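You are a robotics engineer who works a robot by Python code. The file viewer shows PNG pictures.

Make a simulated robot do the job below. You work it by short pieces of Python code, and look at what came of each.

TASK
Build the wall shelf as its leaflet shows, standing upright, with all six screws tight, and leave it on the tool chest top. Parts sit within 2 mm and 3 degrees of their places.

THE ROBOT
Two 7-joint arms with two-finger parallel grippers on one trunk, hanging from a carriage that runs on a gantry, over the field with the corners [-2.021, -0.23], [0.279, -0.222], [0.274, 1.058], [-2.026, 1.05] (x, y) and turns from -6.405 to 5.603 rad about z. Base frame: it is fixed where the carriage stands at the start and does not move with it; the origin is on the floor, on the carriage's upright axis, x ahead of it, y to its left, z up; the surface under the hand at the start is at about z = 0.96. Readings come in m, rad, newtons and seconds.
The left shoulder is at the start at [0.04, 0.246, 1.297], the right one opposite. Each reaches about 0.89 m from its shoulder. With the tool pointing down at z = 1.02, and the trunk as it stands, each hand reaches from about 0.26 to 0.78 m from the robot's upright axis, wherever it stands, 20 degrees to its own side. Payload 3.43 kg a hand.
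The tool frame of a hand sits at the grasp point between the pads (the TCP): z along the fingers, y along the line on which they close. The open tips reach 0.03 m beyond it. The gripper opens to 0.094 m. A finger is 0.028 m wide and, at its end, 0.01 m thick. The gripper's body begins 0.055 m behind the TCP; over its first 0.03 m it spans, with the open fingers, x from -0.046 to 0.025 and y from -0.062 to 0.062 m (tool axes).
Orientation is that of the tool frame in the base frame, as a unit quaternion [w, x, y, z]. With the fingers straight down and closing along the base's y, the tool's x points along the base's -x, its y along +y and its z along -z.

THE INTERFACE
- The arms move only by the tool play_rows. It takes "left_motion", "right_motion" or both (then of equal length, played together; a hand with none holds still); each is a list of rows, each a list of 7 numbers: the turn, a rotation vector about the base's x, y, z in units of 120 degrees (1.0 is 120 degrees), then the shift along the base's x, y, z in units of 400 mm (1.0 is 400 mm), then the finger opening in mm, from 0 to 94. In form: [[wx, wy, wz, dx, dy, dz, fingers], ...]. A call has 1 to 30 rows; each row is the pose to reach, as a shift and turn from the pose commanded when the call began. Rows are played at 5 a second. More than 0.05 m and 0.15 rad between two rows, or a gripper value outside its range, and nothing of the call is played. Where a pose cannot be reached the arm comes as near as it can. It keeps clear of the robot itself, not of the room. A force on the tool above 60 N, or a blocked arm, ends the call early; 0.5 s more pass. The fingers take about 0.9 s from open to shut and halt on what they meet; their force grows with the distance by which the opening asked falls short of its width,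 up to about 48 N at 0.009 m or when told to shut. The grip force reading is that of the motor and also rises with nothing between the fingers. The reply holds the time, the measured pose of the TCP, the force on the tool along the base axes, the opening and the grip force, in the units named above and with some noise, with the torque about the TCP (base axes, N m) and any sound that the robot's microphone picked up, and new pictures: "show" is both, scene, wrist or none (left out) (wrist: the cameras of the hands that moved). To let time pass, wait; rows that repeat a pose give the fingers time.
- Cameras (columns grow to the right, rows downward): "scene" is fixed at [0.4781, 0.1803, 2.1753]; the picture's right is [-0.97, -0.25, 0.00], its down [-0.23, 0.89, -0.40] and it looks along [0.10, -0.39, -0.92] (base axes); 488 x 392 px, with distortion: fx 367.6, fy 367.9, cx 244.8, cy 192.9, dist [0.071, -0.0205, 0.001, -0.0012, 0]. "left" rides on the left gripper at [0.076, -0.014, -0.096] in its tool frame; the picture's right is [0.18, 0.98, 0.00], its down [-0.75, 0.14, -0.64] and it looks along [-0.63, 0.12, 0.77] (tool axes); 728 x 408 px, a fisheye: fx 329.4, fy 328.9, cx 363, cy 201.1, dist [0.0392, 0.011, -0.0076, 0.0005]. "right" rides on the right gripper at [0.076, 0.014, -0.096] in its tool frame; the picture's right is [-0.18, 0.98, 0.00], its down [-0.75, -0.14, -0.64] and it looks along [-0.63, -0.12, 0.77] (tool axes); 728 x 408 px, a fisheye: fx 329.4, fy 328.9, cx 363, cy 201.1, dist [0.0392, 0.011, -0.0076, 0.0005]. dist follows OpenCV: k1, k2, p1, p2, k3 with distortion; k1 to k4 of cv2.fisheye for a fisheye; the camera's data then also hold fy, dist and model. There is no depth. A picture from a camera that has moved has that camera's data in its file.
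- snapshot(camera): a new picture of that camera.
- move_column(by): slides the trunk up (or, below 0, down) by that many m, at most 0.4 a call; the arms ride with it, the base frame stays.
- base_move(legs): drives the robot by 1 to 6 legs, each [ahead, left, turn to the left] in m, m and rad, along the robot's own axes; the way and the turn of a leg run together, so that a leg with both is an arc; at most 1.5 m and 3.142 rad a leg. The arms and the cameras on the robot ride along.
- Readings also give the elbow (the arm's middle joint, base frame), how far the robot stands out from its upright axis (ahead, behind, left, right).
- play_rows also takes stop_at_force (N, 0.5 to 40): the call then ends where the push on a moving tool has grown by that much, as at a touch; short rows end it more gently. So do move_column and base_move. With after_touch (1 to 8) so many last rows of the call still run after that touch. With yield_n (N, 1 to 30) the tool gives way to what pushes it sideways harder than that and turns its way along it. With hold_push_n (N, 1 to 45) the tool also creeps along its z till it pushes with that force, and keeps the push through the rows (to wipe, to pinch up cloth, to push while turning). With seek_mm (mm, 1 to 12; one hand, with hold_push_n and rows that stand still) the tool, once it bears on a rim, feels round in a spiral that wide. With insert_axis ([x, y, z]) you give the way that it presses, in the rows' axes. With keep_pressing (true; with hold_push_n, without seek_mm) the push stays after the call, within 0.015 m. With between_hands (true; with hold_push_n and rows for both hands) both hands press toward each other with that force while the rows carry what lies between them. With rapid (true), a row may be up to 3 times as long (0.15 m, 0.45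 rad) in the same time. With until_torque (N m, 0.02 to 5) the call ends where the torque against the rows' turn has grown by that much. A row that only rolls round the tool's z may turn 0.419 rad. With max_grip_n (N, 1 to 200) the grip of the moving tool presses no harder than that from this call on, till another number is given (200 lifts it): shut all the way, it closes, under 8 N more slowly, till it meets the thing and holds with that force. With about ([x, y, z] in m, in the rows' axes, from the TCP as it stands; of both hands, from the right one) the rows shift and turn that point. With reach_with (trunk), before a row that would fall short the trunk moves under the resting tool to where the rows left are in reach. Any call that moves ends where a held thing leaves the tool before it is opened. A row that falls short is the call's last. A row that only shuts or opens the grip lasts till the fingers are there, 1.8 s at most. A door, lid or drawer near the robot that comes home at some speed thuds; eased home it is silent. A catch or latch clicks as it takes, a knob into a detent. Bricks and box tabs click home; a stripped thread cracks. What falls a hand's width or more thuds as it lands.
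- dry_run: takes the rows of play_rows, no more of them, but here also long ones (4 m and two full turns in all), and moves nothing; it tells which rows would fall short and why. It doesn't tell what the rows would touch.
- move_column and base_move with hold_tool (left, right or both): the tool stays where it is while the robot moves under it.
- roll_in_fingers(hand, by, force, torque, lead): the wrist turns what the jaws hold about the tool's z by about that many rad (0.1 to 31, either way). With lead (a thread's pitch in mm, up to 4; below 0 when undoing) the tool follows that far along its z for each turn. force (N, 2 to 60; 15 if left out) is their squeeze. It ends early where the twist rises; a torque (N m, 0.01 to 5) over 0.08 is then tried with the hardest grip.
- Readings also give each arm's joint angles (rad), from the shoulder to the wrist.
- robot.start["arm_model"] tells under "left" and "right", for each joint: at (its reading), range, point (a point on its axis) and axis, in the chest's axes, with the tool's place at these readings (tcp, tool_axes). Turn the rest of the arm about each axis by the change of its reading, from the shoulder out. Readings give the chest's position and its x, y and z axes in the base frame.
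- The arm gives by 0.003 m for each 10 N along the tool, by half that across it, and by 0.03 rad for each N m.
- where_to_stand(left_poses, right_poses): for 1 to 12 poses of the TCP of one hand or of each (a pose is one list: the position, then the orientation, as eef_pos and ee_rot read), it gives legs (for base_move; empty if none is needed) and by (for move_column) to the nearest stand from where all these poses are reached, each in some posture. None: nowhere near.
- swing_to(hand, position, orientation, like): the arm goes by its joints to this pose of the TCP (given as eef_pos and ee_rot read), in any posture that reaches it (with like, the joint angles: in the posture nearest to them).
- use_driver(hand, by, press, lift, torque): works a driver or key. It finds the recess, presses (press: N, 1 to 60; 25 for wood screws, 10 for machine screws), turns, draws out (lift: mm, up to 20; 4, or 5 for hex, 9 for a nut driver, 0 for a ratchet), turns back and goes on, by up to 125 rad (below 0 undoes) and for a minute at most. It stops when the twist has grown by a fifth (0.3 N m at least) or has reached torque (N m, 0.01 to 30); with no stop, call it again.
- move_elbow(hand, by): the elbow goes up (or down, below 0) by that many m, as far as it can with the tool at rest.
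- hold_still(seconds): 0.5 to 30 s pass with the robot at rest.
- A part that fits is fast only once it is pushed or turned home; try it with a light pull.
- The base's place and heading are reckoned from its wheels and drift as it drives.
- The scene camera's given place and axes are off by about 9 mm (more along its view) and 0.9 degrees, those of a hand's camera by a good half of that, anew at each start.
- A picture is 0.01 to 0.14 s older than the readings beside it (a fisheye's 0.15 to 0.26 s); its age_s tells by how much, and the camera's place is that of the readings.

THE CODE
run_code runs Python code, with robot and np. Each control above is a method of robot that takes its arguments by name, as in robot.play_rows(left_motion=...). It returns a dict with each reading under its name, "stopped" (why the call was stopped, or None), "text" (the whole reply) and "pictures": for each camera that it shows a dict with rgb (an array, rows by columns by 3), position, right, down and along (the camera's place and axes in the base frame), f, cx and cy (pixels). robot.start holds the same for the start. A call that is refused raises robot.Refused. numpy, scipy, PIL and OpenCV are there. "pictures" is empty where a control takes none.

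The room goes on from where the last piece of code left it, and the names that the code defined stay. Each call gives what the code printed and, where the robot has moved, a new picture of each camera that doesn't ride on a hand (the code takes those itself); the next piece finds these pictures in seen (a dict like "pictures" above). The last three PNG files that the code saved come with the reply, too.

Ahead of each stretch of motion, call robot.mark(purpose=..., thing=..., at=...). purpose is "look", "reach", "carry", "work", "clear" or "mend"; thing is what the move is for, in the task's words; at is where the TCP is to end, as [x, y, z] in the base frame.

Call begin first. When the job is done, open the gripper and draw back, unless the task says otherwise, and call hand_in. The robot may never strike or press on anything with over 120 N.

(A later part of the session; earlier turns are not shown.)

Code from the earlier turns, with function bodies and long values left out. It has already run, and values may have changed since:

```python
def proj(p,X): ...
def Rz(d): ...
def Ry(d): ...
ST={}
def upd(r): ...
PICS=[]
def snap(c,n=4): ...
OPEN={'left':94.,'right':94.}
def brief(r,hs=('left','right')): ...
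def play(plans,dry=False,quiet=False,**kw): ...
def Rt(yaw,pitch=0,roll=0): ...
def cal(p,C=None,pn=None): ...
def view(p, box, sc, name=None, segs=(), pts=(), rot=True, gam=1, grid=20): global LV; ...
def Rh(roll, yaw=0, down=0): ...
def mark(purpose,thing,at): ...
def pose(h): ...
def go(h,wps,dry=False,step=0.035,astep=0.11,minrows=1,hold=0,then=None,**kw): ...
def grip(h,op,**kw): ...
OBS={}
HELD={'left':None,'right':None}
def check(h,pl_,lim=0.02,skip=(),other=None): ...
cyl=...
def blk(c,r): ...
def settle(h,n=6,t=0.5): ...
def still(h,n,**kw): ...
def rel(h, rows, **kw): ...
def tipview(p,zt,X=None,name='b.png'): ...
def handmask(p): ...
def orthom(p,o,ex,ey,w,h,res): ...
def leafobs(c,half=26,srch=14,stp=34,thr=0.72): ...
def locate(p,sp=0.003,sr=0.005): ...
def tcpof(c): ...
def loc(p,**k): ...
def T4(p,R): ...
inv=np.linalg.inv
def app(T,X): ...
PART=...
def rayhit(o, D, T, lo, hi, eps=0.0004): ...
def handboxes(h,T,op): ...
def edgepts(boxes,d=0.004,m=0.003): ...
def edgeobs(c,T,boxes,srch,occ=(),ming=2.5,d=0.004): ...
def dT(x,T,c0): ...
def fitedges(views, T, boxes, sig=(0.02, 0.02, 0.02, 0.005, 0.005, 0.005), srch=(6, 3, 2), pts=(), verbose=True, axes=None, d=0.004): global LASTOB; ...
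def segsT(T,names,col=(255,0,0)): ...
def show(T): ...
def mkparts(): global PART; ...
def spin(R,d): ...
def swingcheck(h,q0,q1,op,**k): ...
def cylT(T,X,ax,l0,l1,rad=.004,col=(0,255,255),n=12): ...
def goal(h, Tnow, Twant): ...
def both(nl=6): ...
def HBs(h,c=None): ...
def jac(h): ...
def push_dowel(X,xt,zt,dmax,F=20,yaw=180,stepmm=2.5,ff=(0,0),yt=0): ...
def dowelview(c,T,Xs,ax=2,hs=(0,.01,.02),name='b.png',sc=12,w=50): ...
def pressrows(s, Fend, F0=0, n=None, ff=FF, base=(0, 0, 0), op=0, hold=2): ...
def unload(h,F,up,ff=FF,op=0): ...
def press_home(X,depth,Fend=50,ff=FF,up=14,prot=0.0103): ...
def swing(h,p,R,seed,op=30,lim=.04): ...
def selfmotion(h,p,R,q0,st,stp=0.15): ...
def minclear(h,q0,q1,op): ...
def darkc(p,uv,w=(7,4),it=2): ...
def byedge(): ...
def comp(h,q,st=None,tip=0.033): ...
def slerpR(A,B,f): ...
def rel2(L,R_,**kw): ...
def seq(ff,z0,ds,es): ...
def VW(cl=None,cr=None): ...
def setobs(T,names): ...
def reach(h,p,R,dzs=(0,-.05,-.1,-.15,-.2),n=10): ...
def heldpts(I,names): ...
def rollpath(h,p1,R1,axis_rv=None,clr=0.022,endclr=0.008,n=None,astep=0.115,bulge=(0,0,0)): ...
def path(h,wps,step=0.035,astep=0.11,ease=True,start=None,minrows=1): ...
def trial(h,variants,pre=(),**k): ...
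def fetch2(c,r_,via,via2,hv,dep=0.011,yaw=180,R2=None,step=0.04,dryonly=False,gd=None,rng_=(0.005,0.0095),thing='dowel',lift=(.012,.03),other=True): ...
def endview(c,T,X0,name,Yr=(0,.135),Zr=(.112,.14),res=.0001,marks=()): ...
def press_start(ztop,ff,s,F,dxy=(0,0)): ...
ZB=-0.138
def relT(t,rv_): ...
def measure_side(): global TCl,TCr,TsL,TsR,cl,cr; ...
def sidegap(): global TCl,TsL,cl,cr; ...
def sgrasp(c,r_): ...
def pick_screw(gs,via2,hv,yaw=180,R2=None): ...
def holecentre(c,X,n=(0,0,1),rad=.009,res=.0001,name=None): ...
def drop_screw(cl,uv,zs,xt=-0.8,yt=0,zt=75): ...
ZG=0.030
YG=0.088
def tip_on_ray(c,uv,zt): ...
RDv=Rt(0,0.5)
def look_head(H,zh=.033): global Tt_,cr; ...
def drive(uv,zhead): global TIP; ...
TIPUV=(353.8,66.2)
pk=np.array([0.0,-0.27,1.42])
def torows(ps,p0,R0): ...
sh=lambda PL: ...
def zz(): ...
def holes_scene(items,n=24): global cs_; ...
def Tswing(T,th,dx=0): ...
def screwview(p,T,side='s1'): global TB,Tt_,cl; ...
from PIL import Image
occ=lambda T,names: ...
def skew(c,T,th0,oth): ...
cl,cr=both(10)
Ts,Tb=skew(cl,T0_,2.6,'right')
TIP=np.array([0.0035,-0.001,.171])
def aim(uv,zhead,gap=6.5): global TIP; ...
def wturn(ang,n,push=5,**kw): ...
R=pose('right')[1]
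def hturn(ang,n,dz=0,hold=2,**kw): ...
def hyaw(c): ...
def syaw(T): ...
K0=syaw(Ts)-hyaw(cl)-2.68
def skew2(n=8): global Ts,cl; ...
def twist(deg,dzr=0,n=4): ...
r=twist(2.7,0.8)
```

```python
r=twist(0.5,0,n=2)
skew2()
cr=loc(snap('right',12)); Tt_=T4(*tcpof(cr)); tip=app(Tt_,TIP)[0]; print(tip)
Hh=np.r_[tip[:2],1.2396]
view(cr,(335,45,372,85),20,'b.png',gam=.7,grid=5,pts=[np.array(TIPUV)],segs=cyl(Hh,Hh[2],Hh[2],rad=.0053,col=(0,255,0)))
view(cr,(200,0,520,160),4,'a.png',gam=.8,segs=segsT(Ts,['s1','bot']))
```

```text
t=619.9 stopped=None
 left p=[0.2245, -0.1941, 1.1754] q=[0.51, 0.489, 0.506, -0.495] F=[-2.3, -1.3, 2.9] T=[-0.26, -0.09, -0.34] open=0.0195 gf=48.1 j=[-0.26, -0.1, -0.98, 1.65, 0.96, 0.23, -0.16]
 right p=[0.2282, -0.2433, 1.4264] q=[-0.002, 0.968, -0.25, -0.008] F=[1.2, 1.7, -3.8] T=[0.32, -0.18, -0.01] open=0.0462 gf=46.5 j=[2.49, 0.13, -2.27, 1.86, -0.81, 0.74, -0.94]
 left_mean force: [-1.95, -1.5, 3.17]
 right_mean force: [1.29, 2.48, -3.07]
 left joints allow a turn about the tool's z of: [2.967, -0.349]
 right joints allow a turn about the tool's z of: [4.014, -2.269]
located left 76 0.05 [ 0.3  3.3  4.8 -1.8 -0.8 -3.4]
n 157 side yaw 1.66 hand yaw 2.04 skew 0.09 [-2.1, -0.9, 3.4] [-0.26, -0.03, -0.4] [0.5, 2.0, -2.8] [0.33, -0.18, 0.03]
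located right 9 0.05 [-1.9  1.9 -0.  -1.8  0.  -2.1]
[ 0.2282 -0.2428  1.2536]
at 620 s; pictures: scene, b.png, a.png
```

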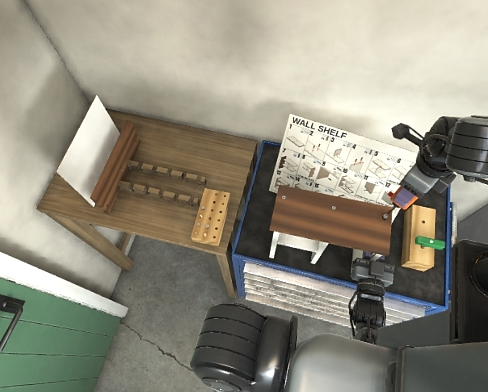

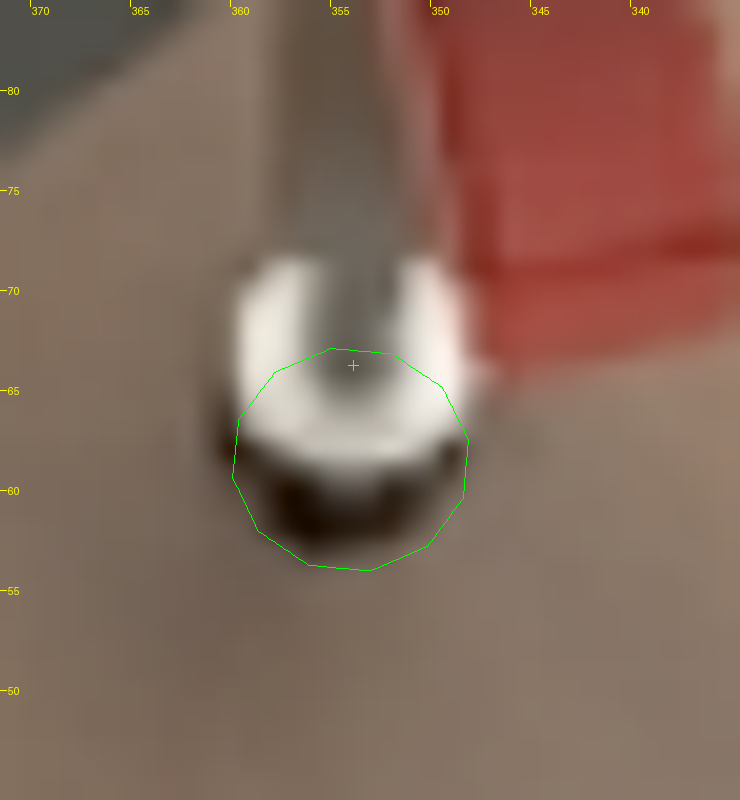

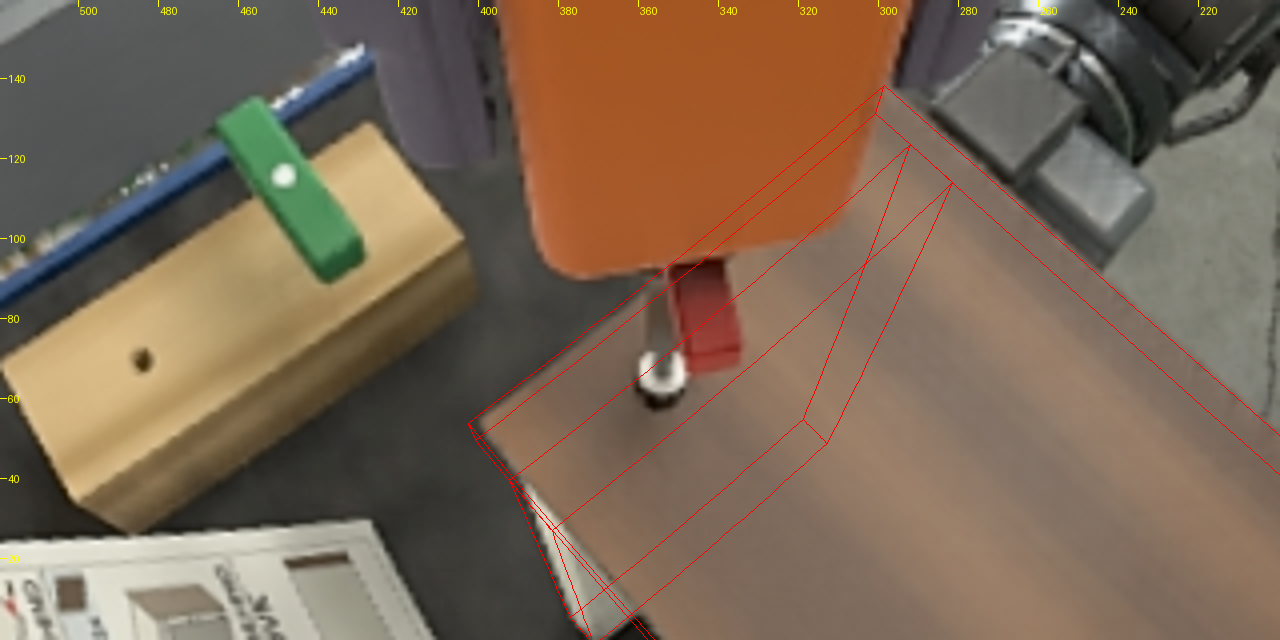

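```python
mark('work','screw',pose('right')[0]+[0,0,-.0015])
r=hturn(-1.6,12,dz=-0.9,hold=1)
r=hturn(-1.5,11,dz=-0.9,until_torque=0.45)
skew2()
```

```text
t 623.2 None None p [0.2276, -0.2422, 1.4258] F [0.1, -1.7, -4.7] T [-0.36, -0.1, 0.46] j7 0.539 | left [-1.3, -0.1, 2.7] [-0.32, -0.1, -0.4]
t 626.6 None None p [0.2292, -0.2444, 1.4244] F [-2.65, 0.5, -2.29] T [0.15, 0.45, 0.79] j7 1.972 | left [0.8, 0.3, 3.8] [-0.19, -0.05, -0.52]
located left 80 0.07 [-1.1  2.3  3.9 -0.9 -0.5 -4.5]
n 161 side yaw 1.49 hand yaw 1.79 skew 0.18 [0.8, 0.3, 3.9] [-0.26, -0.04, -0.61] [-3.6, -0.3, -2.1] [0.09, 0.48, 0.76]
at 627 s; pictures: scene
```

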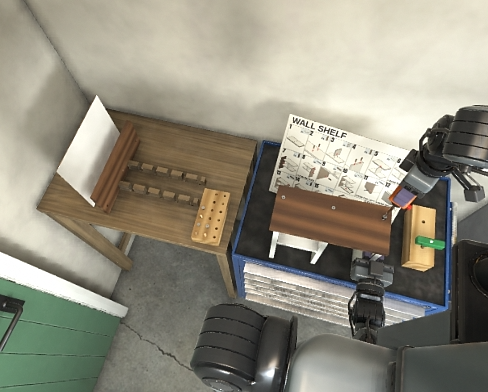

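```python
r=rel('right',[(-1.5,0,0,0),(-1.5,0,0,0)])
for k in range(2):
    r=upd(robot.play_rows(right_motion=[[0,0,0,0,0,0,0]]*7,hold_push_n=25,keep_pressing=True)); brief(r,['right']); print('   left',r.get('left_force'),r.get('left_ft_torque'))
    if r['stopped'] or r.get('heard'): break
```

```text
t=627.6 stopped=None
 right p=[0.2293, -0.2452, 1.4247] q=[0.001, 0.221, 0.975, 0.005] F=[-2.8, 1.6, -1.9] T=[0.19, 0.37, 0.65] open=0.0462 gf=47.2 j=[2.22, 0.26, -1.94, 1.8, -1.24, 0.58, 1.97]
 right joints allow a turn about the tool's z of: [1.047, -5.236]
t=629.5 stopped=None
 right p=[0.2297, -0.2446, 1.4196] q=[0.0, 0.217, 0.976, 0.005] F=[-2.8, 1.6, 14.1] T=[0.38, 0.56, 1.07] open=0.0462 gf=46.8 j=[2.21, 0.26, -1.94, 1.8, -1.24, 0.57, 1.96]
 left_mean force: [1.49, 1.97, 4.33]
 right_mean force: [-2.95, 1.94, 16.04]
 right_still pressing with: 25
 right joints allow a turn about the tool's z of: [1.047, -5.236]
   left [1.7, 2.1, 3.7] [-0.34, -0.04, -0.69]
t=631.3 stopped=None
 right p=[0.2294, -0.2447, 1.4122] q=[-0.001, 0.209, 0.978, 0.006] F=[-3.9, 3.1, 19.8] T=[0.47, 0.66, 1.54] open=0.0462 gf=46.8 j=[2.2, 0.26, -1.94, 1.8, -1.24, 0.56, 1.95]
 left_mean force: [2.23, 1.6, 3.85]
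 right_mean force: [-3.4, 1.77, 17.33]
 right_still pressing with: 25
 right joints allow a turn about the tool's z of: [1.047, -5.236]
 heard: click
   left [2.8, 2.4, 4.0] [-0.33, -0.14, -0.93]
at 631 s; pictures: scene
```

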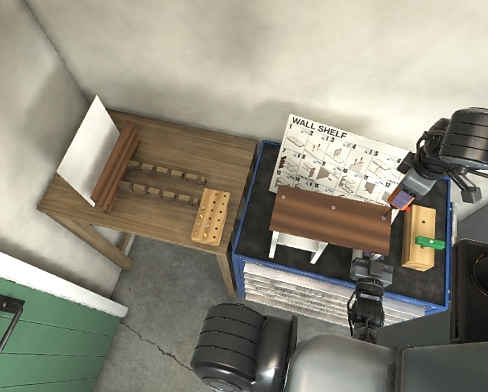

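```python
r=upd(robot.hold_still(seconds=0.5)); brief(r,['right'])
mark('clear','screw',pose('right')[0]+[0,0,.028])
r=rel('right',[(-.5,.3,6,0),(-1.5,1,11,0),(-1.5,1,20,0),(-1.5,1,34,0)])
skew2()
cr=loc(snap('right',12)); u=proj(cr,app(Ts,[-.149,.035,ZB]))[0]
view(cr,(u[0]-20,u[1]-18,u[0]+20,u[1]+22),18,'b.png',gam=.8,grid=5)
Tr=fitedges([(cr,HBs('left'))],Ts,[PART['s1']],sig=(.005,.005,.03,.005,.005,.002),srch=(4,2,2)); show(Tr)
Trb=fitedges([(cr,HBs('left')+occ(Tr,['s1']))],Tr,[PART['bot']],sig=(.005,.005,.05,.002,.002,.0005),srch=(4,2,2)); show(inv(Tr)@Trb)
view(cr,(200,0,520,160),4,'a.png',gam=.8,segs=segsT(Tr,['s1','bot']))
```

```text
t=631.8 stopped=None
 right p=[0.2294, -0.2449, 1.4122] q=[-0.001, 0.209, 0.978, 0.006] F=[-2.5, 2.5, 23.0] T=[0.47, 0.62, 1.59] open=0.0462 gf=47.2 j=[2.2, 0.26, -1.94, 1.8, -1.24, 0.56, 1.95]
 left_mean force: [3.26, 1.82, 3.66]
 right_mean force: [-3.64, 2.44, 21.02]
 right_still pressing with: 25
t=633.2 stopped=None
 right p=[0.228, -0.2456, 1.4358] q=[0.007, 0.229, 0.973, 0.004] F=[-0.7, -0.4, -2.4] T=[0.01, 0.01, 0.04] open=0.0462 gf=46.6 j=[2.27, 0.26, -1.96, 1.8, -1.21, 0.61, 2.0]
 right joints allow a turn about the tool's z of: [1.047, -5.236]
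located left 81 0.05 [-1.   1.7  5.  -2.9 -0.5 -4.4]
n 158 side yaw 2.62 hand yaw 2.40 skew 0.69 [1.4, -1.4, 3.0] [-0.24, -0.1, -0.19] [0.3, 0.3, -3.8] [-0.03, 0.0, 0.02]
located right 108 0.05 [-0.9 -0.1 -1.2  1.1 -0.8 -1.8]
delta (mrad,mm) [ -1.2 -15.1  -3.2  -0.6   0.6  -1.6] sd [4.8  2.39 0.92 0.2  0.08 0.34] [(143, 0.12)]
[ 0.3688 -0.2731  1.0912] rotvec deg [-1.79 89.53  2.03]
delta (mrad,mm) [-0.5  4.  -4.7 -1.8  1.1 -0. ] sd [ 4.89  5.3  14.81  0.98  1.43  0.5 ] [(28, 0.07)]
[ 0.0005  0.0005 -0.002 ] rotvec deg [ 0.27  0.23 -0.02]
at 634 s; pictures: scene, b.png, a.png
```

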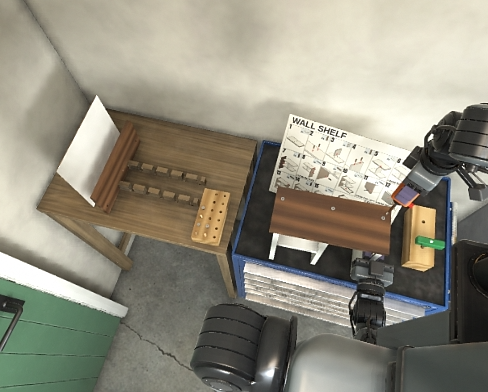

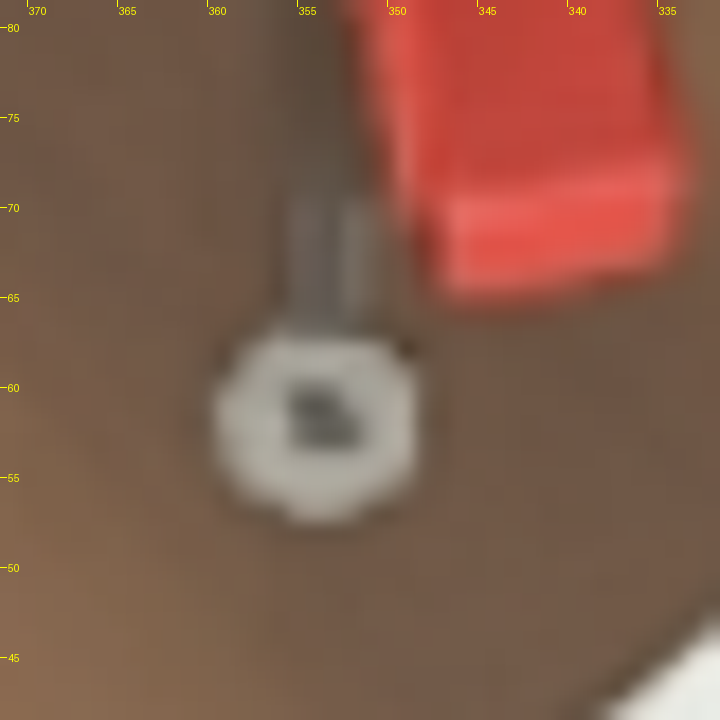

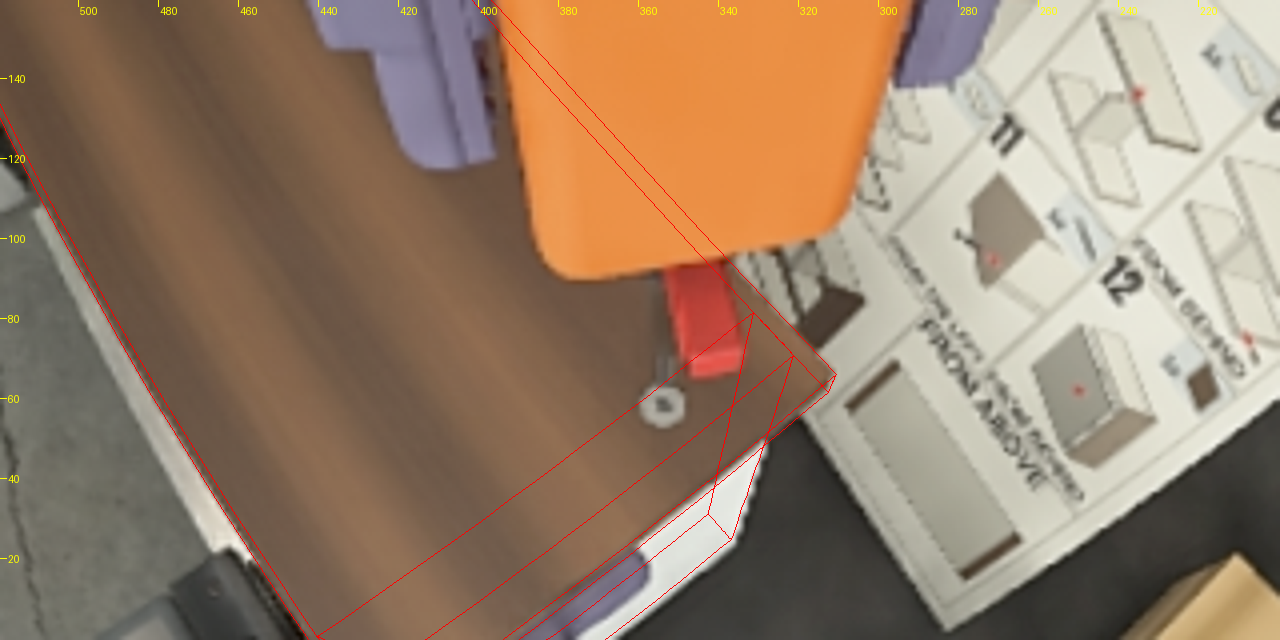

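```python
Tn=Ts.copy(); Tn[:3,:3]=Rz(2.5)@Ry(90); Tn[:3,3]=[0.3686,-0.2735,1.0920]; setobs(Tn,['mid','div','top','s1','bot'])
p0,R0=pose('left'); RgL=Rh(-90,2.4,0); gD=app(Tn,[0,YG,ZG])[0]+[-.001,0,.0025]; preD=gD+RgL@np.array([0,0,-.07]); print(gD,preD)
zb=R0[:,2]
wps=[(p0-.05*zb,R0,42),(p0-.095*zb+[.008,0,-.003],R0,42),(np.array([.31,-.082,1.135]),Rh(-45,2,0),42),(preD+[-.012,.02,.002],RgL,42),(preD,RgL,42)]
OPEN['left']=42
PL=trial('left',{'a':wps},step=.04,astep=.13); OPEN['left']=0
PR=trial('right',{'a':[(np.array([.12,-.26,1.445]),slerpR(pose('right')[1],RDv,.6),0),(np.array(pk),RDv,0)]})
```

```text
[ 0.3937 -0.1843  1.0945] [ 0.3908 -0.1143  1.0945]
a dry(17 rows): every row is in reach
rows 17 close: {('tip', 'A_bot'): (0.0106, 1), ('fing', 'A_bot'): (0.012, 0), ('tip', 'mid'): (0.0181, 16), ('tip', 'div'): (0.0149, 16)}
a dry(8 rows): every row is in reach
rows 8 close: {}
at 634 s; pictures: scene
```

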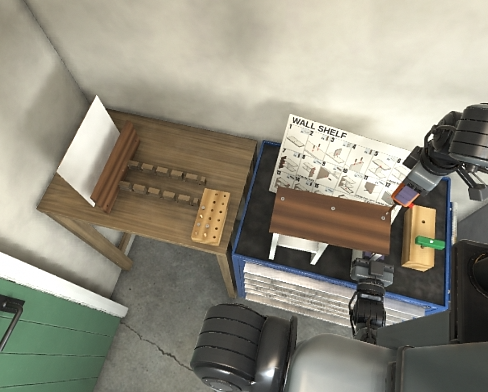

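```python
mark('reach','shelf divider',gD)
grip('left',42)
r=play({'left':PL,'right':PR})
cl,cr=both(8); cs=cal(snap('scene',16))
Tl=fitedges([(cl,HBs('right'))],Tn,[PART[n] for n in ('s1','mid','top','div','bot')],sig=(.005,.005,.02,.004,.004,.004),srch=(5,2,2)); byedge(); show(Tl)
Trb=fitedges([(cr,HBs('left')+HBs('right')+occ(Tl,['s1']))],Tl,[PART['bot']],sig=(.005,.005,.05,.003,.003,.001),srch=(4,2,2)); show(inv(Tl)@Trb)
print(app(Tl,[0,YG,ZG])[0]-tcpof(cl)[0]+pose('left')[0], syaw(Tl), hyaw(cl))
view(cl,(0,0,728,408),2,'a.png',gam=.8,segs=segsT(Tl,['s1','mid','div','top','bot']))
```

```text
t=634.4 stopped=None
 left p=[0.2267, -0.1921, 1.1737] q=[0.511, 0.488, 0.511, -0.49] F=[-0.6, 0.0, 0.0] T=[-0.03, 0.0, -0.01] open=0.0422 gf=0.1 j=[-0.27, -0.11, -0.98, 1.65, 0.97, 0.23, -0.17]
 left_mean force: [1.13, -1.25, 1.21]
 right_mean force: [-0.23, -0.05, -3.13]
 left joints allow a turn about the tool's z of: [2.967, -0.349]
t=638.3 stopped=None
 left p=[0.3912, -0.1171, 1.0969] q=[0.707, 0.707, 0.015, 0.015] F=[-0.5, 0.7, 0.4] T=[0.0, 0.01, 0.01] open=0.0422 gf=0.1 j=[-0.32, 0.38, -1.09, 1.72, 1.21, 0.23, -1.31]
 right p=[-0.001, -0.2686, 1.4198] q=[0.003, 0.002, 1.0, -0.001] F=[-0.2, 0.1, -3.1] T=[0.01, 0.03, 0.0] open=0.0462 gf=46.9 j=[2.44, 0.7, -2.34, 1.92, -1.23, 0.55, 1.07]
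 left joints allow a turn about the tool's z of: [1.745, -4.712]
 right joints allow a turn about the tool's z of: [1.92, -4.014]
located left 65 0.05 [-0.9  0.7 -2.   1.5  2.6 -1.2]
no leaflet 0
delta (mrad,mm) [ 3.  -2.8 -5.2 -1.   1.2  0.4] sd [0.51 0.33 0.5  0.04 0.06 0.04] [(450, 0.26)]
   left {9: (42, 0.08), 10: (30, -0.6), 11: (40, 0.1), 13: (58, 0.2), 14: (38, -0.49), 15: (41, 0.32), 18: (28, 0.01), 19: (28, -0.07), 21: (3, 0.07), 23: (3, -0.07), 24: (1, -2.09), 26: (13, -1.43), 28: (6, 2.12), 33: (1, 0.87), 38: (3, -0.81), 40: (1, -0.68), 41: (20, 0.12), 45: (21, 1.17), 46: (20, 0.46), 47: (23, -0.45), 49: (24, -0.09), 55: (6, -0.62)}
[ 0.3672 -0.2724  1.0922] rotvec deg [-1.6  89.82  1.86]
delta (mrad,mm) [0. 0. 0. 0. 0. 0.] sd [ 5.  5. 50.  3.  3.  1.] []
[ 0.  0. -0.] rotvec deg [0. 0. 0.]
[ 0.3925 -0.186   1.0935] 2.200657190432578 -130.55130464037947
at 639 s; pictures: scene, a.png
```

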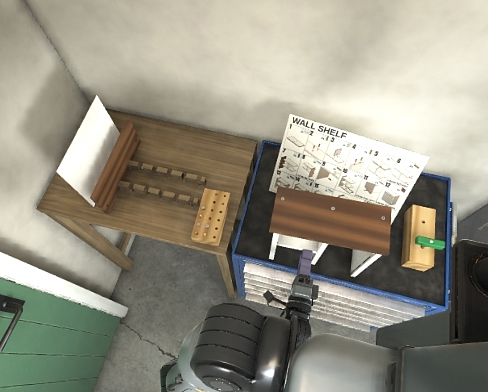

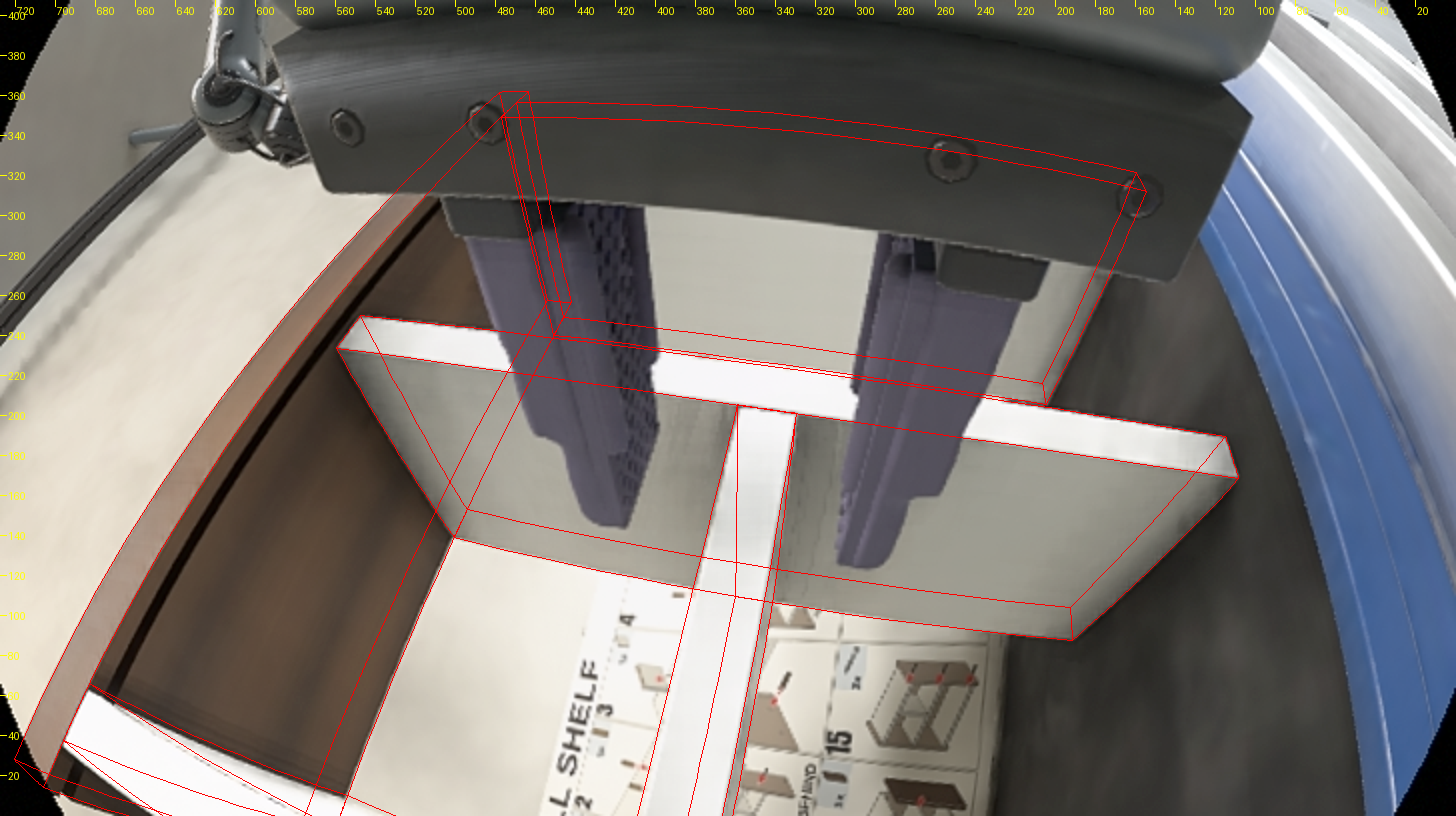

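```python
gD=np.array([0.3925,-0.186,1.0943]); RgL=Rh(-90,2.2,0)
r=go('left',[(gD,RgL,34)],step=.022,hold=1,then=0)
Tn=Tl
Iq=inv(T4(app(Tl,[0,YG,ZG])[0],Rh(-90,syaw(Tl),0)))@T4(Tl[:3,3],Rz(syaw(Tl))@Ry(90))
NAMES=['mid','div','top','s1','bot']
HELD['left']=heldpts(Iq,NAMES); setobs(Tn,[])
Tg=T4([0.326,-0.279,1.107],Ry(-90)); Hg=Tg@inv(Iq); print(Hg[:3,3],np.round(Hg[:3,:3],2))
p0,R0=pose('left')
p1=Hg[:3,3]+[0,0,.0025]
RP=rollpath('left',p1,Hg[:3,:3],axis_rv=[0,np.pi,0],endclr=.010)
PL=[(p0+[0,0,.007],R0,0),(p0+[0,0,.017],R0,0)]+[(p if i>2 else np.r_[p[:2],max(p[2],p0[2]+.026)],R,o) for i,(p,R,o) in enumerate(RP)]
print(np.round([p[2] for p,_,_ in PL],3))
play({'left':PL},dry=True); check('left',PL)
```

```text
t=640.9 stopped=None
 left p=[0.3924, -0.1845, 1.0948] q=[0.707, 0.707, 0.011, 0.013] F=[0.8, -0.6, -0.5] T=[-0.18, 0.08, -0.1] open=0.0189 gf=47.9 j=[-0.2, 0.35, -1.03, 1.66, 1.11, 0.14, -1.3]
 left_mean force: [0.1, -0.25, -0.61]
 right_mean force: [-0.33, -0.26, -3.45]
 left joints allow a turn about the tool's z of: [1.745, -4.712]
[ 0.296  -0.191   1.1067] [[-1. -0. -0.]
 [ 0.  0. -1.]
 [ 0. -1. -0.]]
[1.1   1.11  1.119 1.126 1.135 1.142 1.148 1.151 1.152 1.153 1.154 1.155 1.157 1.158 1.159 1.16  1.161 1.162 1.164 1.165 1.166 1.167 1.168 1.169 1.171 1.169
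 1.166 1.16  1.151 1.141 1.127 1.119]
dry(32 rows): every row is in reach
rows 32 close: {('held', 'mat'): (0.0073, 0), ('held', 'rimF'): (0.0102, 0)}
at 641 s; pictures: scene
```

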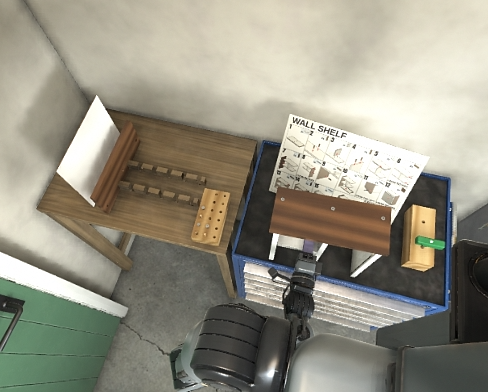

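```python
mark('carry','shelf',p1)
r=play({'left':PL})
cl=loc(settle('left',8)); brief(dict(ST,stopped=None),['left'])
Tc=T4(*tcpof(cl))@Iq
Tc=fitedges([(cl,HBs('right'))],Tc,[PART[n] for n in NAMES],sig=(.01,.01,.02,.004,.004,.004),srch=(5,2,2)); show(Tc)
cor=np.array([[-.149,Y,Z] for Y in (0,.1305) for Z in (-.158,.146)]); print(np.round(app(Tc,cor),4))
view(cl,(0,0,728,408),2,'a.png',gam=.8,segs=segsT(Tc,NAMES))
```

```text
t=648.9 stopped=None
 left p=[0.2941, -0.1934, 1.1217] q=[0.001, 0.003, 0.709, -0.706] F=[0.2, -0.4, -14.8] T=[0.37, 0.38, 0.01] open=0.0186 gf=47.6 j=[-0.41, -0.04, -0.71, 1.69, 0.65, 0.31, 1.44]
 left joints allow a turn about the tool's z of: [4.712, -0.873]
located left 64 0.04 [ 2.8  2.7  3.2 -3.   1.  -1.1]
t=649.4 stopped=None
 left p=[0.2944, -0.1925, 1.1203] q=[-0.002, 0.0, 0.707, -0.707] F=[-0.2, 0.4, -16.4] T=[0.38, 0.4, -0.05] open=0.0186 gf=47.7 j=[-0.41, -0.04, -0.7, 1.68, 0.65, 0.32, 1.45]
 cut short: leg 1
 left joints allow a turn about the tool's z of: [4.712, -0.873]
 left_mean force: [-0.06, 0.07, -15.47]
 right_mean force: [0.23, -0.19, -3.26]
 the left tool went since the first touch: [-0.0021, -0.0016, -0.0038]
 stopped in row 12 (left hand): the force on the tool changed by as much as was asked; the commanded pose now lies on the row's line, as far along as the tool got
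 right joints allow a turn about the tool's z of: [1.92, -4.014]
 stopped in row 10 (left hand): the force on the tool changed by as much as was asked; the commanded pose now lies on the row's line, as far along as the tool got
 stopped in row 9 (left hand): the force on the tool changed by as much as was asked; the commanded pose now lies on the row's line, as far along as the tool got
 stopped in row 13 (left hand): the force on the tool changed by as much as was asked; the commanded pose now lies on the row's line, as far along as the tool got
 stopped in row 5 (right hand): the force on the tool changed by as much as was asked; the commanded pose now lies on the row's line, as far along as the tool got
 stopped in row 7 (left hand): the force on the tool changed by as much as was asked; the commanded pose now lies on the row's line, as far along as the tool got
 stopped in row 6 (left hand): the force on the tool changed by as much as was asked; the commanded pose now lies on the row's line, as far along as the tool got
 stopped in row 11 (left hand): the force on the tool changed by as much as was asked; the commanded pose now lies on the row's line, as far along as the tool got
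 stopped in row 8 (left hand): the force on the tool changed by as much as was asked; the commanded pose now lies on the row's line, as far along as the tool got
 heard: click
 turned: 0.0
 right_still pressing with: 25
delta (mrad,mm) [  6.8   6.7 -16.2  -0.3  -1.   -0.9] sd [0.35 0.33 1.01 0.05 0.05 0.04] [(223, 0.26)]
[ 0.3215 -0.2802  1.1166] rotvec deg [ -0.26 -89.43  -1.19]
[[ 0.478  -0.2812  0.966 ]
 [ 0.1741 -0.2763  0.969 ]
 [ 0.4802 -0.1507  0.9673]
 [ 0.1762 -0.1458  0.9704]]
at 649 s; pictures: scene, a.png
```

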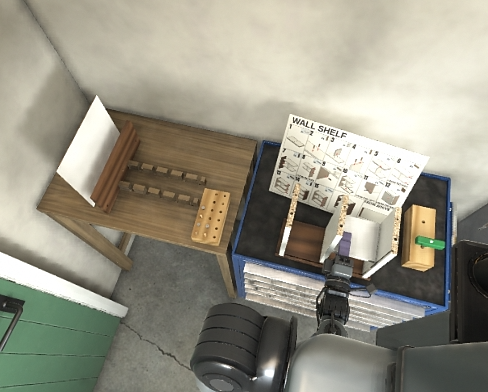

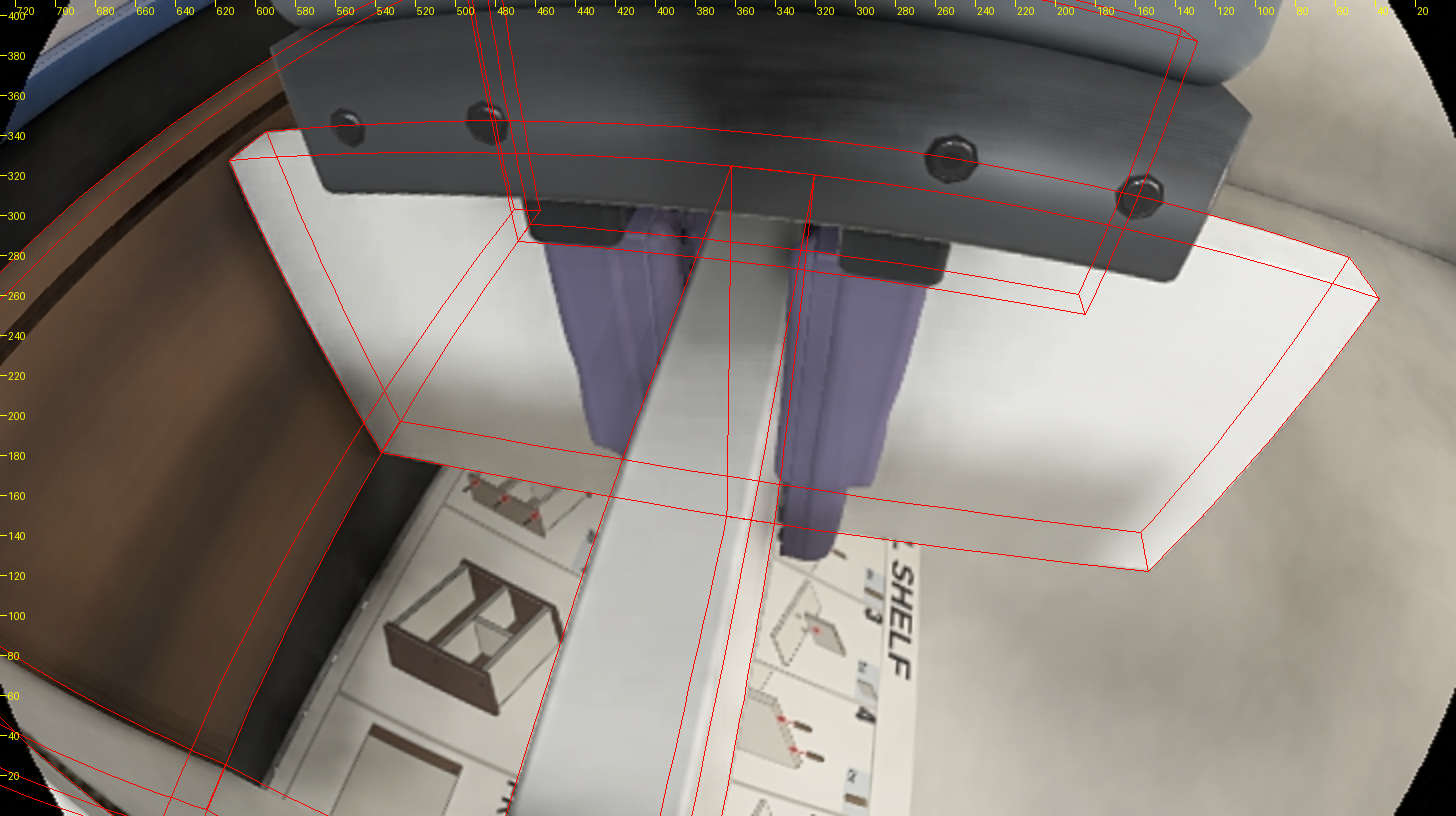

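```python
r=rel('left',[(0,0,-z,0) for z in (4,8,11,13.5,15.5,16.5,16.5,16.5)])
for p in PICS[95:104]+PICS[120:125]+PICS[150:155]:
    st=p['st']
    if p['cam']=='left': print(p['id'],st['left_eef_pos'],st['left_ee_rot'],np.round(st['left_joint angles'],2).tolist(),st.get('left_elbow'),st['chest position'][2])
```

```text
t=651.1 stopped=None
 left p=[0.2938, -0.1927, 1.1107] q=[-0.002, -0.003, -0.705, 0.709] F=[-3.0, 4.6, -4.2] T=[0.03, 0.0, 0.3] open=0.0186 gf=48.1 j=[-0.4, -0.05, -0.7, 1.64, 0.65, 0.35, 1.46]
 left_mean force: [-2.27, 3.47, -3.44]
 right_mean force: [-0.46, 0.19, -2.93]
 left joints allow a turn about the tool's z of: [4.887, -0.873]
96 [0.6889, -0.3018, 1.0708] [-0.002, 1.0, -0.002, -0.001] [1.01, 0.82, -1.45, 1.09, -1.14, -0.18, 0.19] [0.7435, -0.0528, 1.4596] 1.5923
98 [0.2594, -0.2436, 1.3282] [-0.001, 1.0, 0.003, 0.001] [1.85, 0.11, -1.91, 1.68, -1.23, 0.24, 1.56] [0.5273, -0.1695, 1.6747] 1.5933
99 [0.2596, -0.2423, 1.2992] [-0.002, 1.0, 0.003, 0.001] [1.81, 0.1, -1.96, 1.67, -1.19, 0.21, 1.56] [0.5235, -0.1717, 1.6603] 1.5943
100 [0.718, -0.2986, 1.0698] [0.002, 1.0, -0.002, 0.002] [1.34, 0.81, -2.13, 1.14, -0.83, 0.13, 0.42] [0.742, -0.0786, 1.5207] 1.5942
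101 [0.3929, -0.2427, 1.3246] [0.0, 1.0, 0.002, 0.001] [1.88, 0.48, -1.99, 1.92, -1.23, 0.18, 1.41] [0.6465, -0.1384, 1.6798] 1.5947
102 [0.3942, -0.2422, 1.2989] [0.001, 1.0, 0.002, 0.001] [1.83, 0.47, -2.01, 1.9, -1.2, 0.12, 1.4] [0.6453, -0.1437, 1.6635] 1.5947
120 [0.2984, -0.1939, 1.1201] [-0.008, 0.004, 0.709, -0.705] [-0.4, -0.1, -0.58, 1.52, 0.53, 0.44, 1.49] [0.4639, 0.2686, 1.275] 1.5929
121 [0.2981, -0.1934, 1.11] [0.006, -0.004, -0.706, 0.708] [-0.39, -0.11, -0.57, 1.46, 0.52, 0.48, 1.5] [0.4582, 0.2642, 1.2733] 1.593
122 [0.4628, -0.1885, 1.0297] [-0.001, 1.0, -0.001, 0.001] [0.64, 0.61, -1.19, 1.52, -1.26, -0.7, 0.64] [0.6847, -0.0224, 1.3664] 1.5934
123 [0.4604, -0.1853, 1.0105] [-0.001, 1.0, -0.001, 0.001] [0.62, 0.6, -1.21, 1.48, -1.19, -0.7, 0.58] [0.683, -0.0202, 1.3607] 1.5934
124 [0.4703, -0.1876, 1.0603] [0.0, 1.0, -0.001, 0.0] [0.7, 0.67, -1.22, 1.63, -1.33, -0.66, 0.74] [0.7059, -0.0264, 1.3823] 1.5937
151 [0.7146, -0.2388, 1.0743] [0.005, 1.0, 0.0, 0.001] [0.71, 1.05, -0.97, 1.45, -1.33, -0.36, 0.22] [0.799, 0.0258, 1.4104] 1.5445
152 [0.2259, -0.2454, 1.3267] [0.001, 1.0, 0.0, 0.0] [1.97, 0.02, -1.9, 1.61, -1.23, 0.38, 1.58] [0.4929, -0.1571, 1.665] 1.5444
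153 [0.2234, -0.245, 1.2985] [0.001, 1.0, 0.0, 0.0] [1.91, 0.0, -1.93, 1.61, -1.2, 0.33, 1.59] [0.4903, -0.1625, 1.6461] 1.5444
154 [0.3922, -0.1242, 1.0946] [0.707, 0.707, -0.001, 0.0] [-0.14, 0.46, -1.32, 1.7, 1.36, 0.1, -1.23] [0.6376, 0.1978, 1.2297] 1.5455
at 651 s; pictures: scene
```

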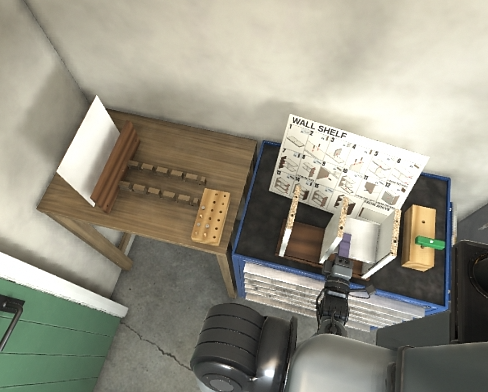

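```python
print([ (j['range']) for j in robot.start['arm_model']['left']['joints']] if isinstance(robot.start['arm_model']['left'],dict) and 'joints' in robot.start['arm_model']['left'] else robot.start['arm_model']['left'])
print('spin'); 
for yw in (270,180,90): print(yw); reach('left',np.array([.30,-.2,1.235]),Rt(yw),dzs=(0,))
for th in (90,80,65,45):
    print('rack',th); reach('left',np.array([1.128,-.194,1.19]),Rt(270,th),dzs=(0,-.1,-.2))
    print('shelf'); reach('left',np.array([.365,-.272,1.505]),Rt(0,th-90),dzs=(0,.06))
```

```text
{'at': [2.47208, 0.34086, -1.85232, 2.20383, -1.06221, 0.69831, -2.78642], 'range': [[-1.15192, 2.96706], [-0.40143, 2.56563], [-2.56563, 2.56563], [0.03491, 2.51327], [-1.46608, 1.46608], [-2.00713, 2.00713], [-3.00197, 3.00197]], 'point': [[0.04, 0.1732, 0.0], [0.04, 0.2462, 0.0], [0.0994, 0.2802, 0.0751], [0.2512, 0.3311, 0.2529], [0.2709, 0.0602, 0.1674], [0.318, 0.0428, 0.1075], [0.318, 0.0428, 0.0525]], 'axis': [[0.0, -1.0, 0.0], [-0.7841, 0.0, 0.6206], [-0.5849, -0.3343, -0.739], [0.6957, 0.2618, -0.669], [-0.7183, 0.2661, -0.6428], [0.3472, 0.9378, 0.0002], [0.0, -0.0002, 1.0]], 'slides': [False, False, False, False, False, False, False], 'tcp': [0.318, 0.0428, -0.0825], 'tool_axes': [[-1.0, -0.0006, 0.0], [-0.0006, 1.0, 0.0002], [0.0, 0.0002, -1.0]]}
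spin
270
   (0, (np.float64(0.13), [2.14, -0.0, -2.38, 1.95, -0.65, 0.28, -2.88]))
180
   (0, (np.float64(0.45), [1.91, 0.17, -2.11, 1.92, -1.01, 0.17, 1.69]))
90
   (0, (np.float64(0.45), [1.92, 0.17, -2.11, 1.92, -1.01, 0.17, 0.13]))
rack 90
   (0, None)
   (-0.1, (np.float64(0.59), [-0.18, 1.17, 0.21, 0.63, -0.08, 1.02, 1.1]))
   (-0.2, (np.float64(0.72), [-0.43, 1.19, 0.79, 0.84, -0.59, 0.82, 0.84]))
shelf
   (0, None)
   (0.06, (np.float64(0.39), [2.4, 0.29, -2.18, 1.78, -1.08, 0.7, -1.72]))
rack 80
   (0, None)
   (-0.1, (np.float64(0.7), [-0.36, 1.24, 0.33, 0.73, -0.26, 0.89, 1.05]))
   (-0.2, (np.float64(0.52), [0.87, 1.61, -1.76, 0.74, 0.94, 0.63, 2.23]))
shelf
   (0, (np.float64(0.42), [2.46, 0.41, -2.13, 1.77, -1.04, 0.8, -1.75]))
   (0.06, (np.float64(0.45), [2.34, 0.44, -2.11, 1.83, -1.02, 0.65, -1.72]))
rack 65
   (0, (np.float64(0.4), [0.21, 1.24, -0.63, 0.44, 0.0, 0.94, 1.3]))
   (-0.1, (np.float64(0.7), [0.04, 1.54, -0.92, 0.74, 0.61, 0.73, 1.98]))
   (-0.2, (np.float64(0.8), [1.0, 1.77, -1.46, 1.0, 0.03, 0.78, 1.61]))
shelf
   (0, (np.float64(0.46), [2.3, 0.64, -1.94, 1.83, -1.01, 0.72, -1.74]))
   (0.06, (np.float64(0.51), [2.19, 0.67, -1.96, 1.89, -0.96, 0.58, -1.75]))
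rack 45
   (0, (np.float64(0.53), [0.73, 1.38, -1.38, 0.56, -0.19, 0.82, 1.39]))
   (-0.1, (np.float64(0.8), [-0.19, 1.65, -0.4, 0.83, -0.28, 0.77, 1.45]))
   (-0.2, (np.float64(0.77), [0.1, 1.8, -0.55, 0.89, -0.47, 0.82, 1.41]))
shelf
   (0, (np.float64(0.61), [2.03, 0.89, -1.71, 1.91, -0.86, 0.66, -1.75]))
   (0.06, (np.float64(0.57), [1.86, 0.91, -1.66, 1.94, -0.86, 0.54, -1.83]))
at 651 s; pictures: none, as the robot has not moved
```

```python
for th in (95,90,82,75):
    print('rack',th); reach('left',np.array([1.128,-.194,1.19]),Rt(270,th),dzs=(-.04,-.07,-.1))
    print('shelf'); reach('left',np.array([.235,-.157,1.505]),Rt(180,th-90),dzs=(0,.04,.07))
print('shelf +x end'); reach('left',np.array([.425,-.157,1.505]),Rt(180,0),dzs=(0,.04,.07))
print('rack low'); reach('left',np.array([1.128,-.194,1.03]),Rt(270,90),dzs=(-.15,-.2,-.25))
for k in ('table','comb','block','s2','back','leaflet','wall'): 
    o=OBS[k]; print(k,np.round(o[0],3),np.round(o[2],3),np.round(o[3],3))
```

```text
rack 95
   (-0.04, None)
   (-0.07, (np.float64(0.14), [0.33, 1.08, -0.22, 0.18, 0.0, 1.28, 1.1]))
   (-0.1, (np.float64(0.51), [-0.06, 1.13, 0.13, 0.54, 0.01, 1.1, 1.15]))
shelf
   (0, (np.float64(0.47), [2.5, 0.17, -1.86, 1.91, -0.99, 0.79, 1.87]))
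   (0.04, (np.float64(0.5), [2.43, 0.16, -1.88, 1.96, -0.96, 0.69, 1.91]))
   (0.07, None)
rack 90
   (-0.04, None)
   (-0.07, (np.float64(0.41), [0.05, 1.13, -0.05, 0.44, 0.01, 1.12, 1.14]))
   (-0.1, (np.float64(0.59), [-0.18, 1.17, 0.21, 0.63, -0.09, 1.02, 1.1]))
shelf
   (0, None)
   (0.04, None)
   (0.07, None)
rack 82
   (-0.04, (np.float64(0.36), [0.11, 1.16, -0.24, 0.4, 0.01, 1.08, 1.17]))
   (-0.07, (np.float64(0.57), [-0.16, 1.21, 0.04, 0.61, -0.04, 0.98, 1.17]))
   (-0.1, (np.float64(0.68), [-0.33, 1.22, 0.3, 0.72, -0.2, 0.92, 1.08]))
shelf
   (0, (np.float64(0.37), [2.6, -0.03, -1.95, 1.79, -1.09, 0.95, 1.77]))
   (0.04, (np.float64(0.37), [2.5, -0.03, -1.94, 1.84, -1.09, 0.84, 1.82]))
   (0.07, (np.float64(0.35), [2.46, -0.05, -1.97, 1.87, -1.03, 0.77, 1.88]))
rack 75
   (-0.04, (np.float64(0.52), [-0.05, 1.23, -0.19, 0.55, -0.03, 0.96, 1.21]))
   (-0.07, (np.float64(0.65), [-0.27, 1.26, 0.12, 0.68, -0.18, 0.89, 1.12]))
   (-0.1, (np.float64(0.71), [-0.38, 1.27, 0.38, 0.74, -0.41, 0.83, 0.97]))
shelf
   (0, (np.float64(0.24), [2.68, -0.16, -2.03, 1.73, -1.09, 1.05, 1.72]))
   (0.04, (np.float64(0.25), [2.57, -0.15, -2.0, 1.77, -1.11, 0.93, 1.77]))
   (0.07, None)
shelf +x end
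   (0, (np.float64(0.27), [2.65, 0.58, -2.07, 2.18, -1.19, 0.8, 1.52]))
   (0.04, (np.float64(0.27), [2.55, 0.6, -2.06, 2.24, -1.17, 0.68, 1.57]))
   (0.07, (np.float64(0.07), [-0.78, 2.49, 1.22, 2.26, -1.28, 0.57, 1.58]))
rack low
   (-0.15, None)
   (-0.2, None)
   (-0.25, (np.float64(0.54), [-0.12, 1.16, 0.12, 0.58, -0.03, 1.05, 1.13]))
table [0. 0. 0.] [ 0.635 -0.58   0.9  ] [ 1.31  -0.115  0.959]
comb [0. 0. 0.] [ 0.775 -0.35   0.95 ] [ 1.15 -0.26  1.  ]
block [ 0.717 -0.226  0.959] [-0.045 -0.09   0.   ] [0.045 0.09  0.06 ]
s2 [ 1.074 -0.306  0.964] [-0.008 -0.15   0.   ] [0.008 0.15  0.13 ]
back [ 1.128 -0.306  0.964] [-0.002 -0.138  0.   ] [0.002 0.138 0.262]
leaflet [ 0.536 -0.524  1.217] [0. 0. 0.] [0.43  0.305 0.02 ]
wall [0. 0. 0.] [-1.  -0.9  0. ] [ 2.   -0.59  3.  ]
at 651 s; pictures: none, as the robot has not moved
```

```python
Tn=T4([0.3215,-0.2800,1.1068],Rz(-0.9)@Ry(-90)); HELD['left']=None; setobs(Tn,NAMES)
p0,R0=pose('left'); RB=Rh(0,0,2); gBk=np.array([1.128,-.169-.032,0.9645+.262-.035]); preK=gBk+[0,.085,0]; DZ=0.09
wps=[(p0+[0,.05,0],R0,42),(p0+[.008,.092,.004],R0,42),(np.array([.45,-.075,1.15]),Rh(55,6,3),42),(np.array([.72,-.08,1.225]),Rh(15,10,4),36),(np.array([1.0,-.09,1.27]),Rh(0,4,3),30),(preK+[0,0,DZ],RB,30)]
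OPEN['left']=42
PL=trial('left',{'a':wps},step=.045,astep=.13); OPEN['left']=0
```

```text
a dry(24 rows): left hand would fall short: row 15, 16, 17, 18, 19, 20, 21, 22, 23, 24 (row 15: joint 1, 5 at its end (1 is at the shoulder); short by 0.02 m and 0.017 rad; another posture of the arm reaches the last pose; with reach_with the robot looks for a place from which the rows are in reach)
at 651 s; pictures: scene
```

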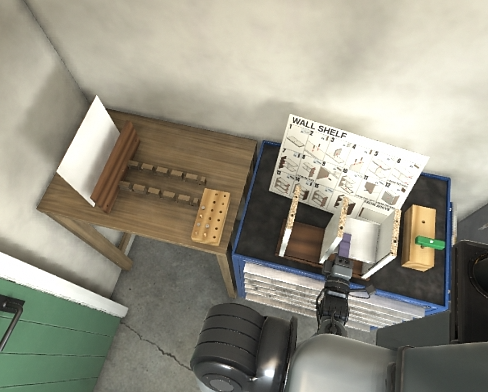

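```python
w0=[(p0+[0,.05,0],R0,42),(p0+[.008,.092,.004],R0,42)]
end=[(preK+[0,0,DZ],RB,30)]
V={}
for nm,mid_ in {
 'a':[([.45,-.095,1.15],Rh(55,-15,3)),([.62,-.15,1.19],Rh(15,-30,8)),([.85,-.17,1.24],Rh(0,-25,8)),([1.02,-.14,1.27],Rh(0,-10,4))],
 'b':[([.45,-.095,1.15],Rh(55,-25,8)),([.62,-.16,1.19],Rh(15,-45,20)),([.85,-.18,1.24],Rh(0,-30,20)),([1.02,-.14,1.27],Rh(0,-10,10))],
 'c':[([.45,-.095,1.13],Rh(55,-15,8)),([.62,-.17,1.15],Rh(15,-5,25)),([.85,-.20,1.20],Rh(0,10,25)),([1.02,-.15,1.26],Rh(0,10,10))],
 'd':[([.45,-.095,1.13],Rh(55,-30,15)),([.60,-.16,1.15],Rh(10,-65,30)),([.82,-.20,1.20],Rh(0,-30,45)),([1.02,-.15,1.27],Rh(0,-5,20))],
 }.items(): V[nm]=w0+[(np.array(p),R,38) for p,R in mid_]+end
OPEN['left']=42
PL=trial('left',V,step=.045,astep=.13); OPEN['left']=0
```

```text
a dry(26 rows): every row is in reach
rows 26 close: {('tip', 'mid'): (0.0147, 1), ('tip', 'div'): (0.0117, 0), ('fing', 'mid'): (0.0152, 0), ('fing', 'div'): (0.0118, 0), ('tip', 'A_bot'): (0.017, 8)}
at 651 s; pictures: scene
```

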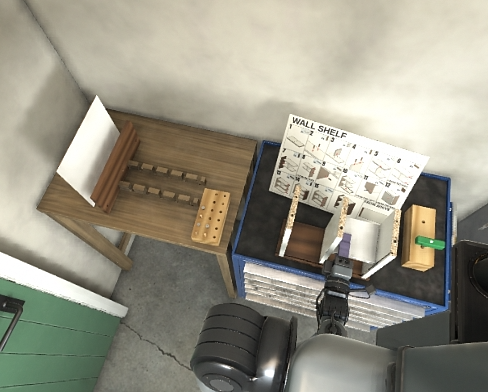

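```python
mark('clear','shelf',p0+[0,.09,0])
grip('left',42)
mark('reach','back panel',gBk)
r=play({'left':PL})
r=upd(robot.move_column(by=-DZ)); brief(r); print(r['chest position'])
cl=cal(settle('left',8)); cs=cal(snap('scene',20))
Image.fromarray(cl['rgb']).rotate(180).resize((1456,816),Image.BICUBIC).save('a.png')
```

```text
t=653.4 stopped=None
 left p=[0.2948, -0.1923, 1.1085] q=[-0.001, -0.002, 0.707, -0.707] F=[0.6, 0.4, -0.4] T=[0.03, 0.01, 0.01] open=0.0423 gf=0.0 j=[-0.41, -0.05, -0.69, 1.64, 0.65, 0.35, 1.47]
 left_mean force: [-0.2, 0.24, -2.45]
 right_mean force: [0.08, 0.11, -3.1]
 left joints allow a turn about the tool's z of: [4.887, -0.698]
t=659.1 stopped=None
 left p=[1.127, -0.118, 1.278] q=[0.491, 0.511, 0.51, -0.488] F=[-0.2, -0.2, -0.7] T=[0.01, 0.01, 0.04] open=0.0298 gf=0.2 j=[-0.16, 1.16, -0.3, 0.37, 0.95, 1.06, 2.02]
 left joints allow a turn about the tool's z of: [5.061, -2.618]
t=660.7 stopped=None
 left p=[1.1276, -0.1187, 1.1895] q=[0.49, 0.512, 0.51, -0.488] F=[-0.2, 0.9, 0.7] T=[-0.02, 0.0, 0.01] open=0.0298 gf=0.1 j=[-0.18, 1.16, -0.3, 0.38, 0.95, 1.05, 2.02]
 right p=[-0.0005, -0.2678, 1.3318] q=[0.003, 0.002, 1.0, -0.001] F=[0.0, -1.0, -3.0] T=[0.01, 0.03, 0.03] open=0.0462 gf=47.1 j=[2.44, 0.7, -2.33, 1.91, -1.24, 0.55, 1.06]
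[0.2681, 0.1999, 1.4548]
at 661 s; pictures: scene, a.png
```

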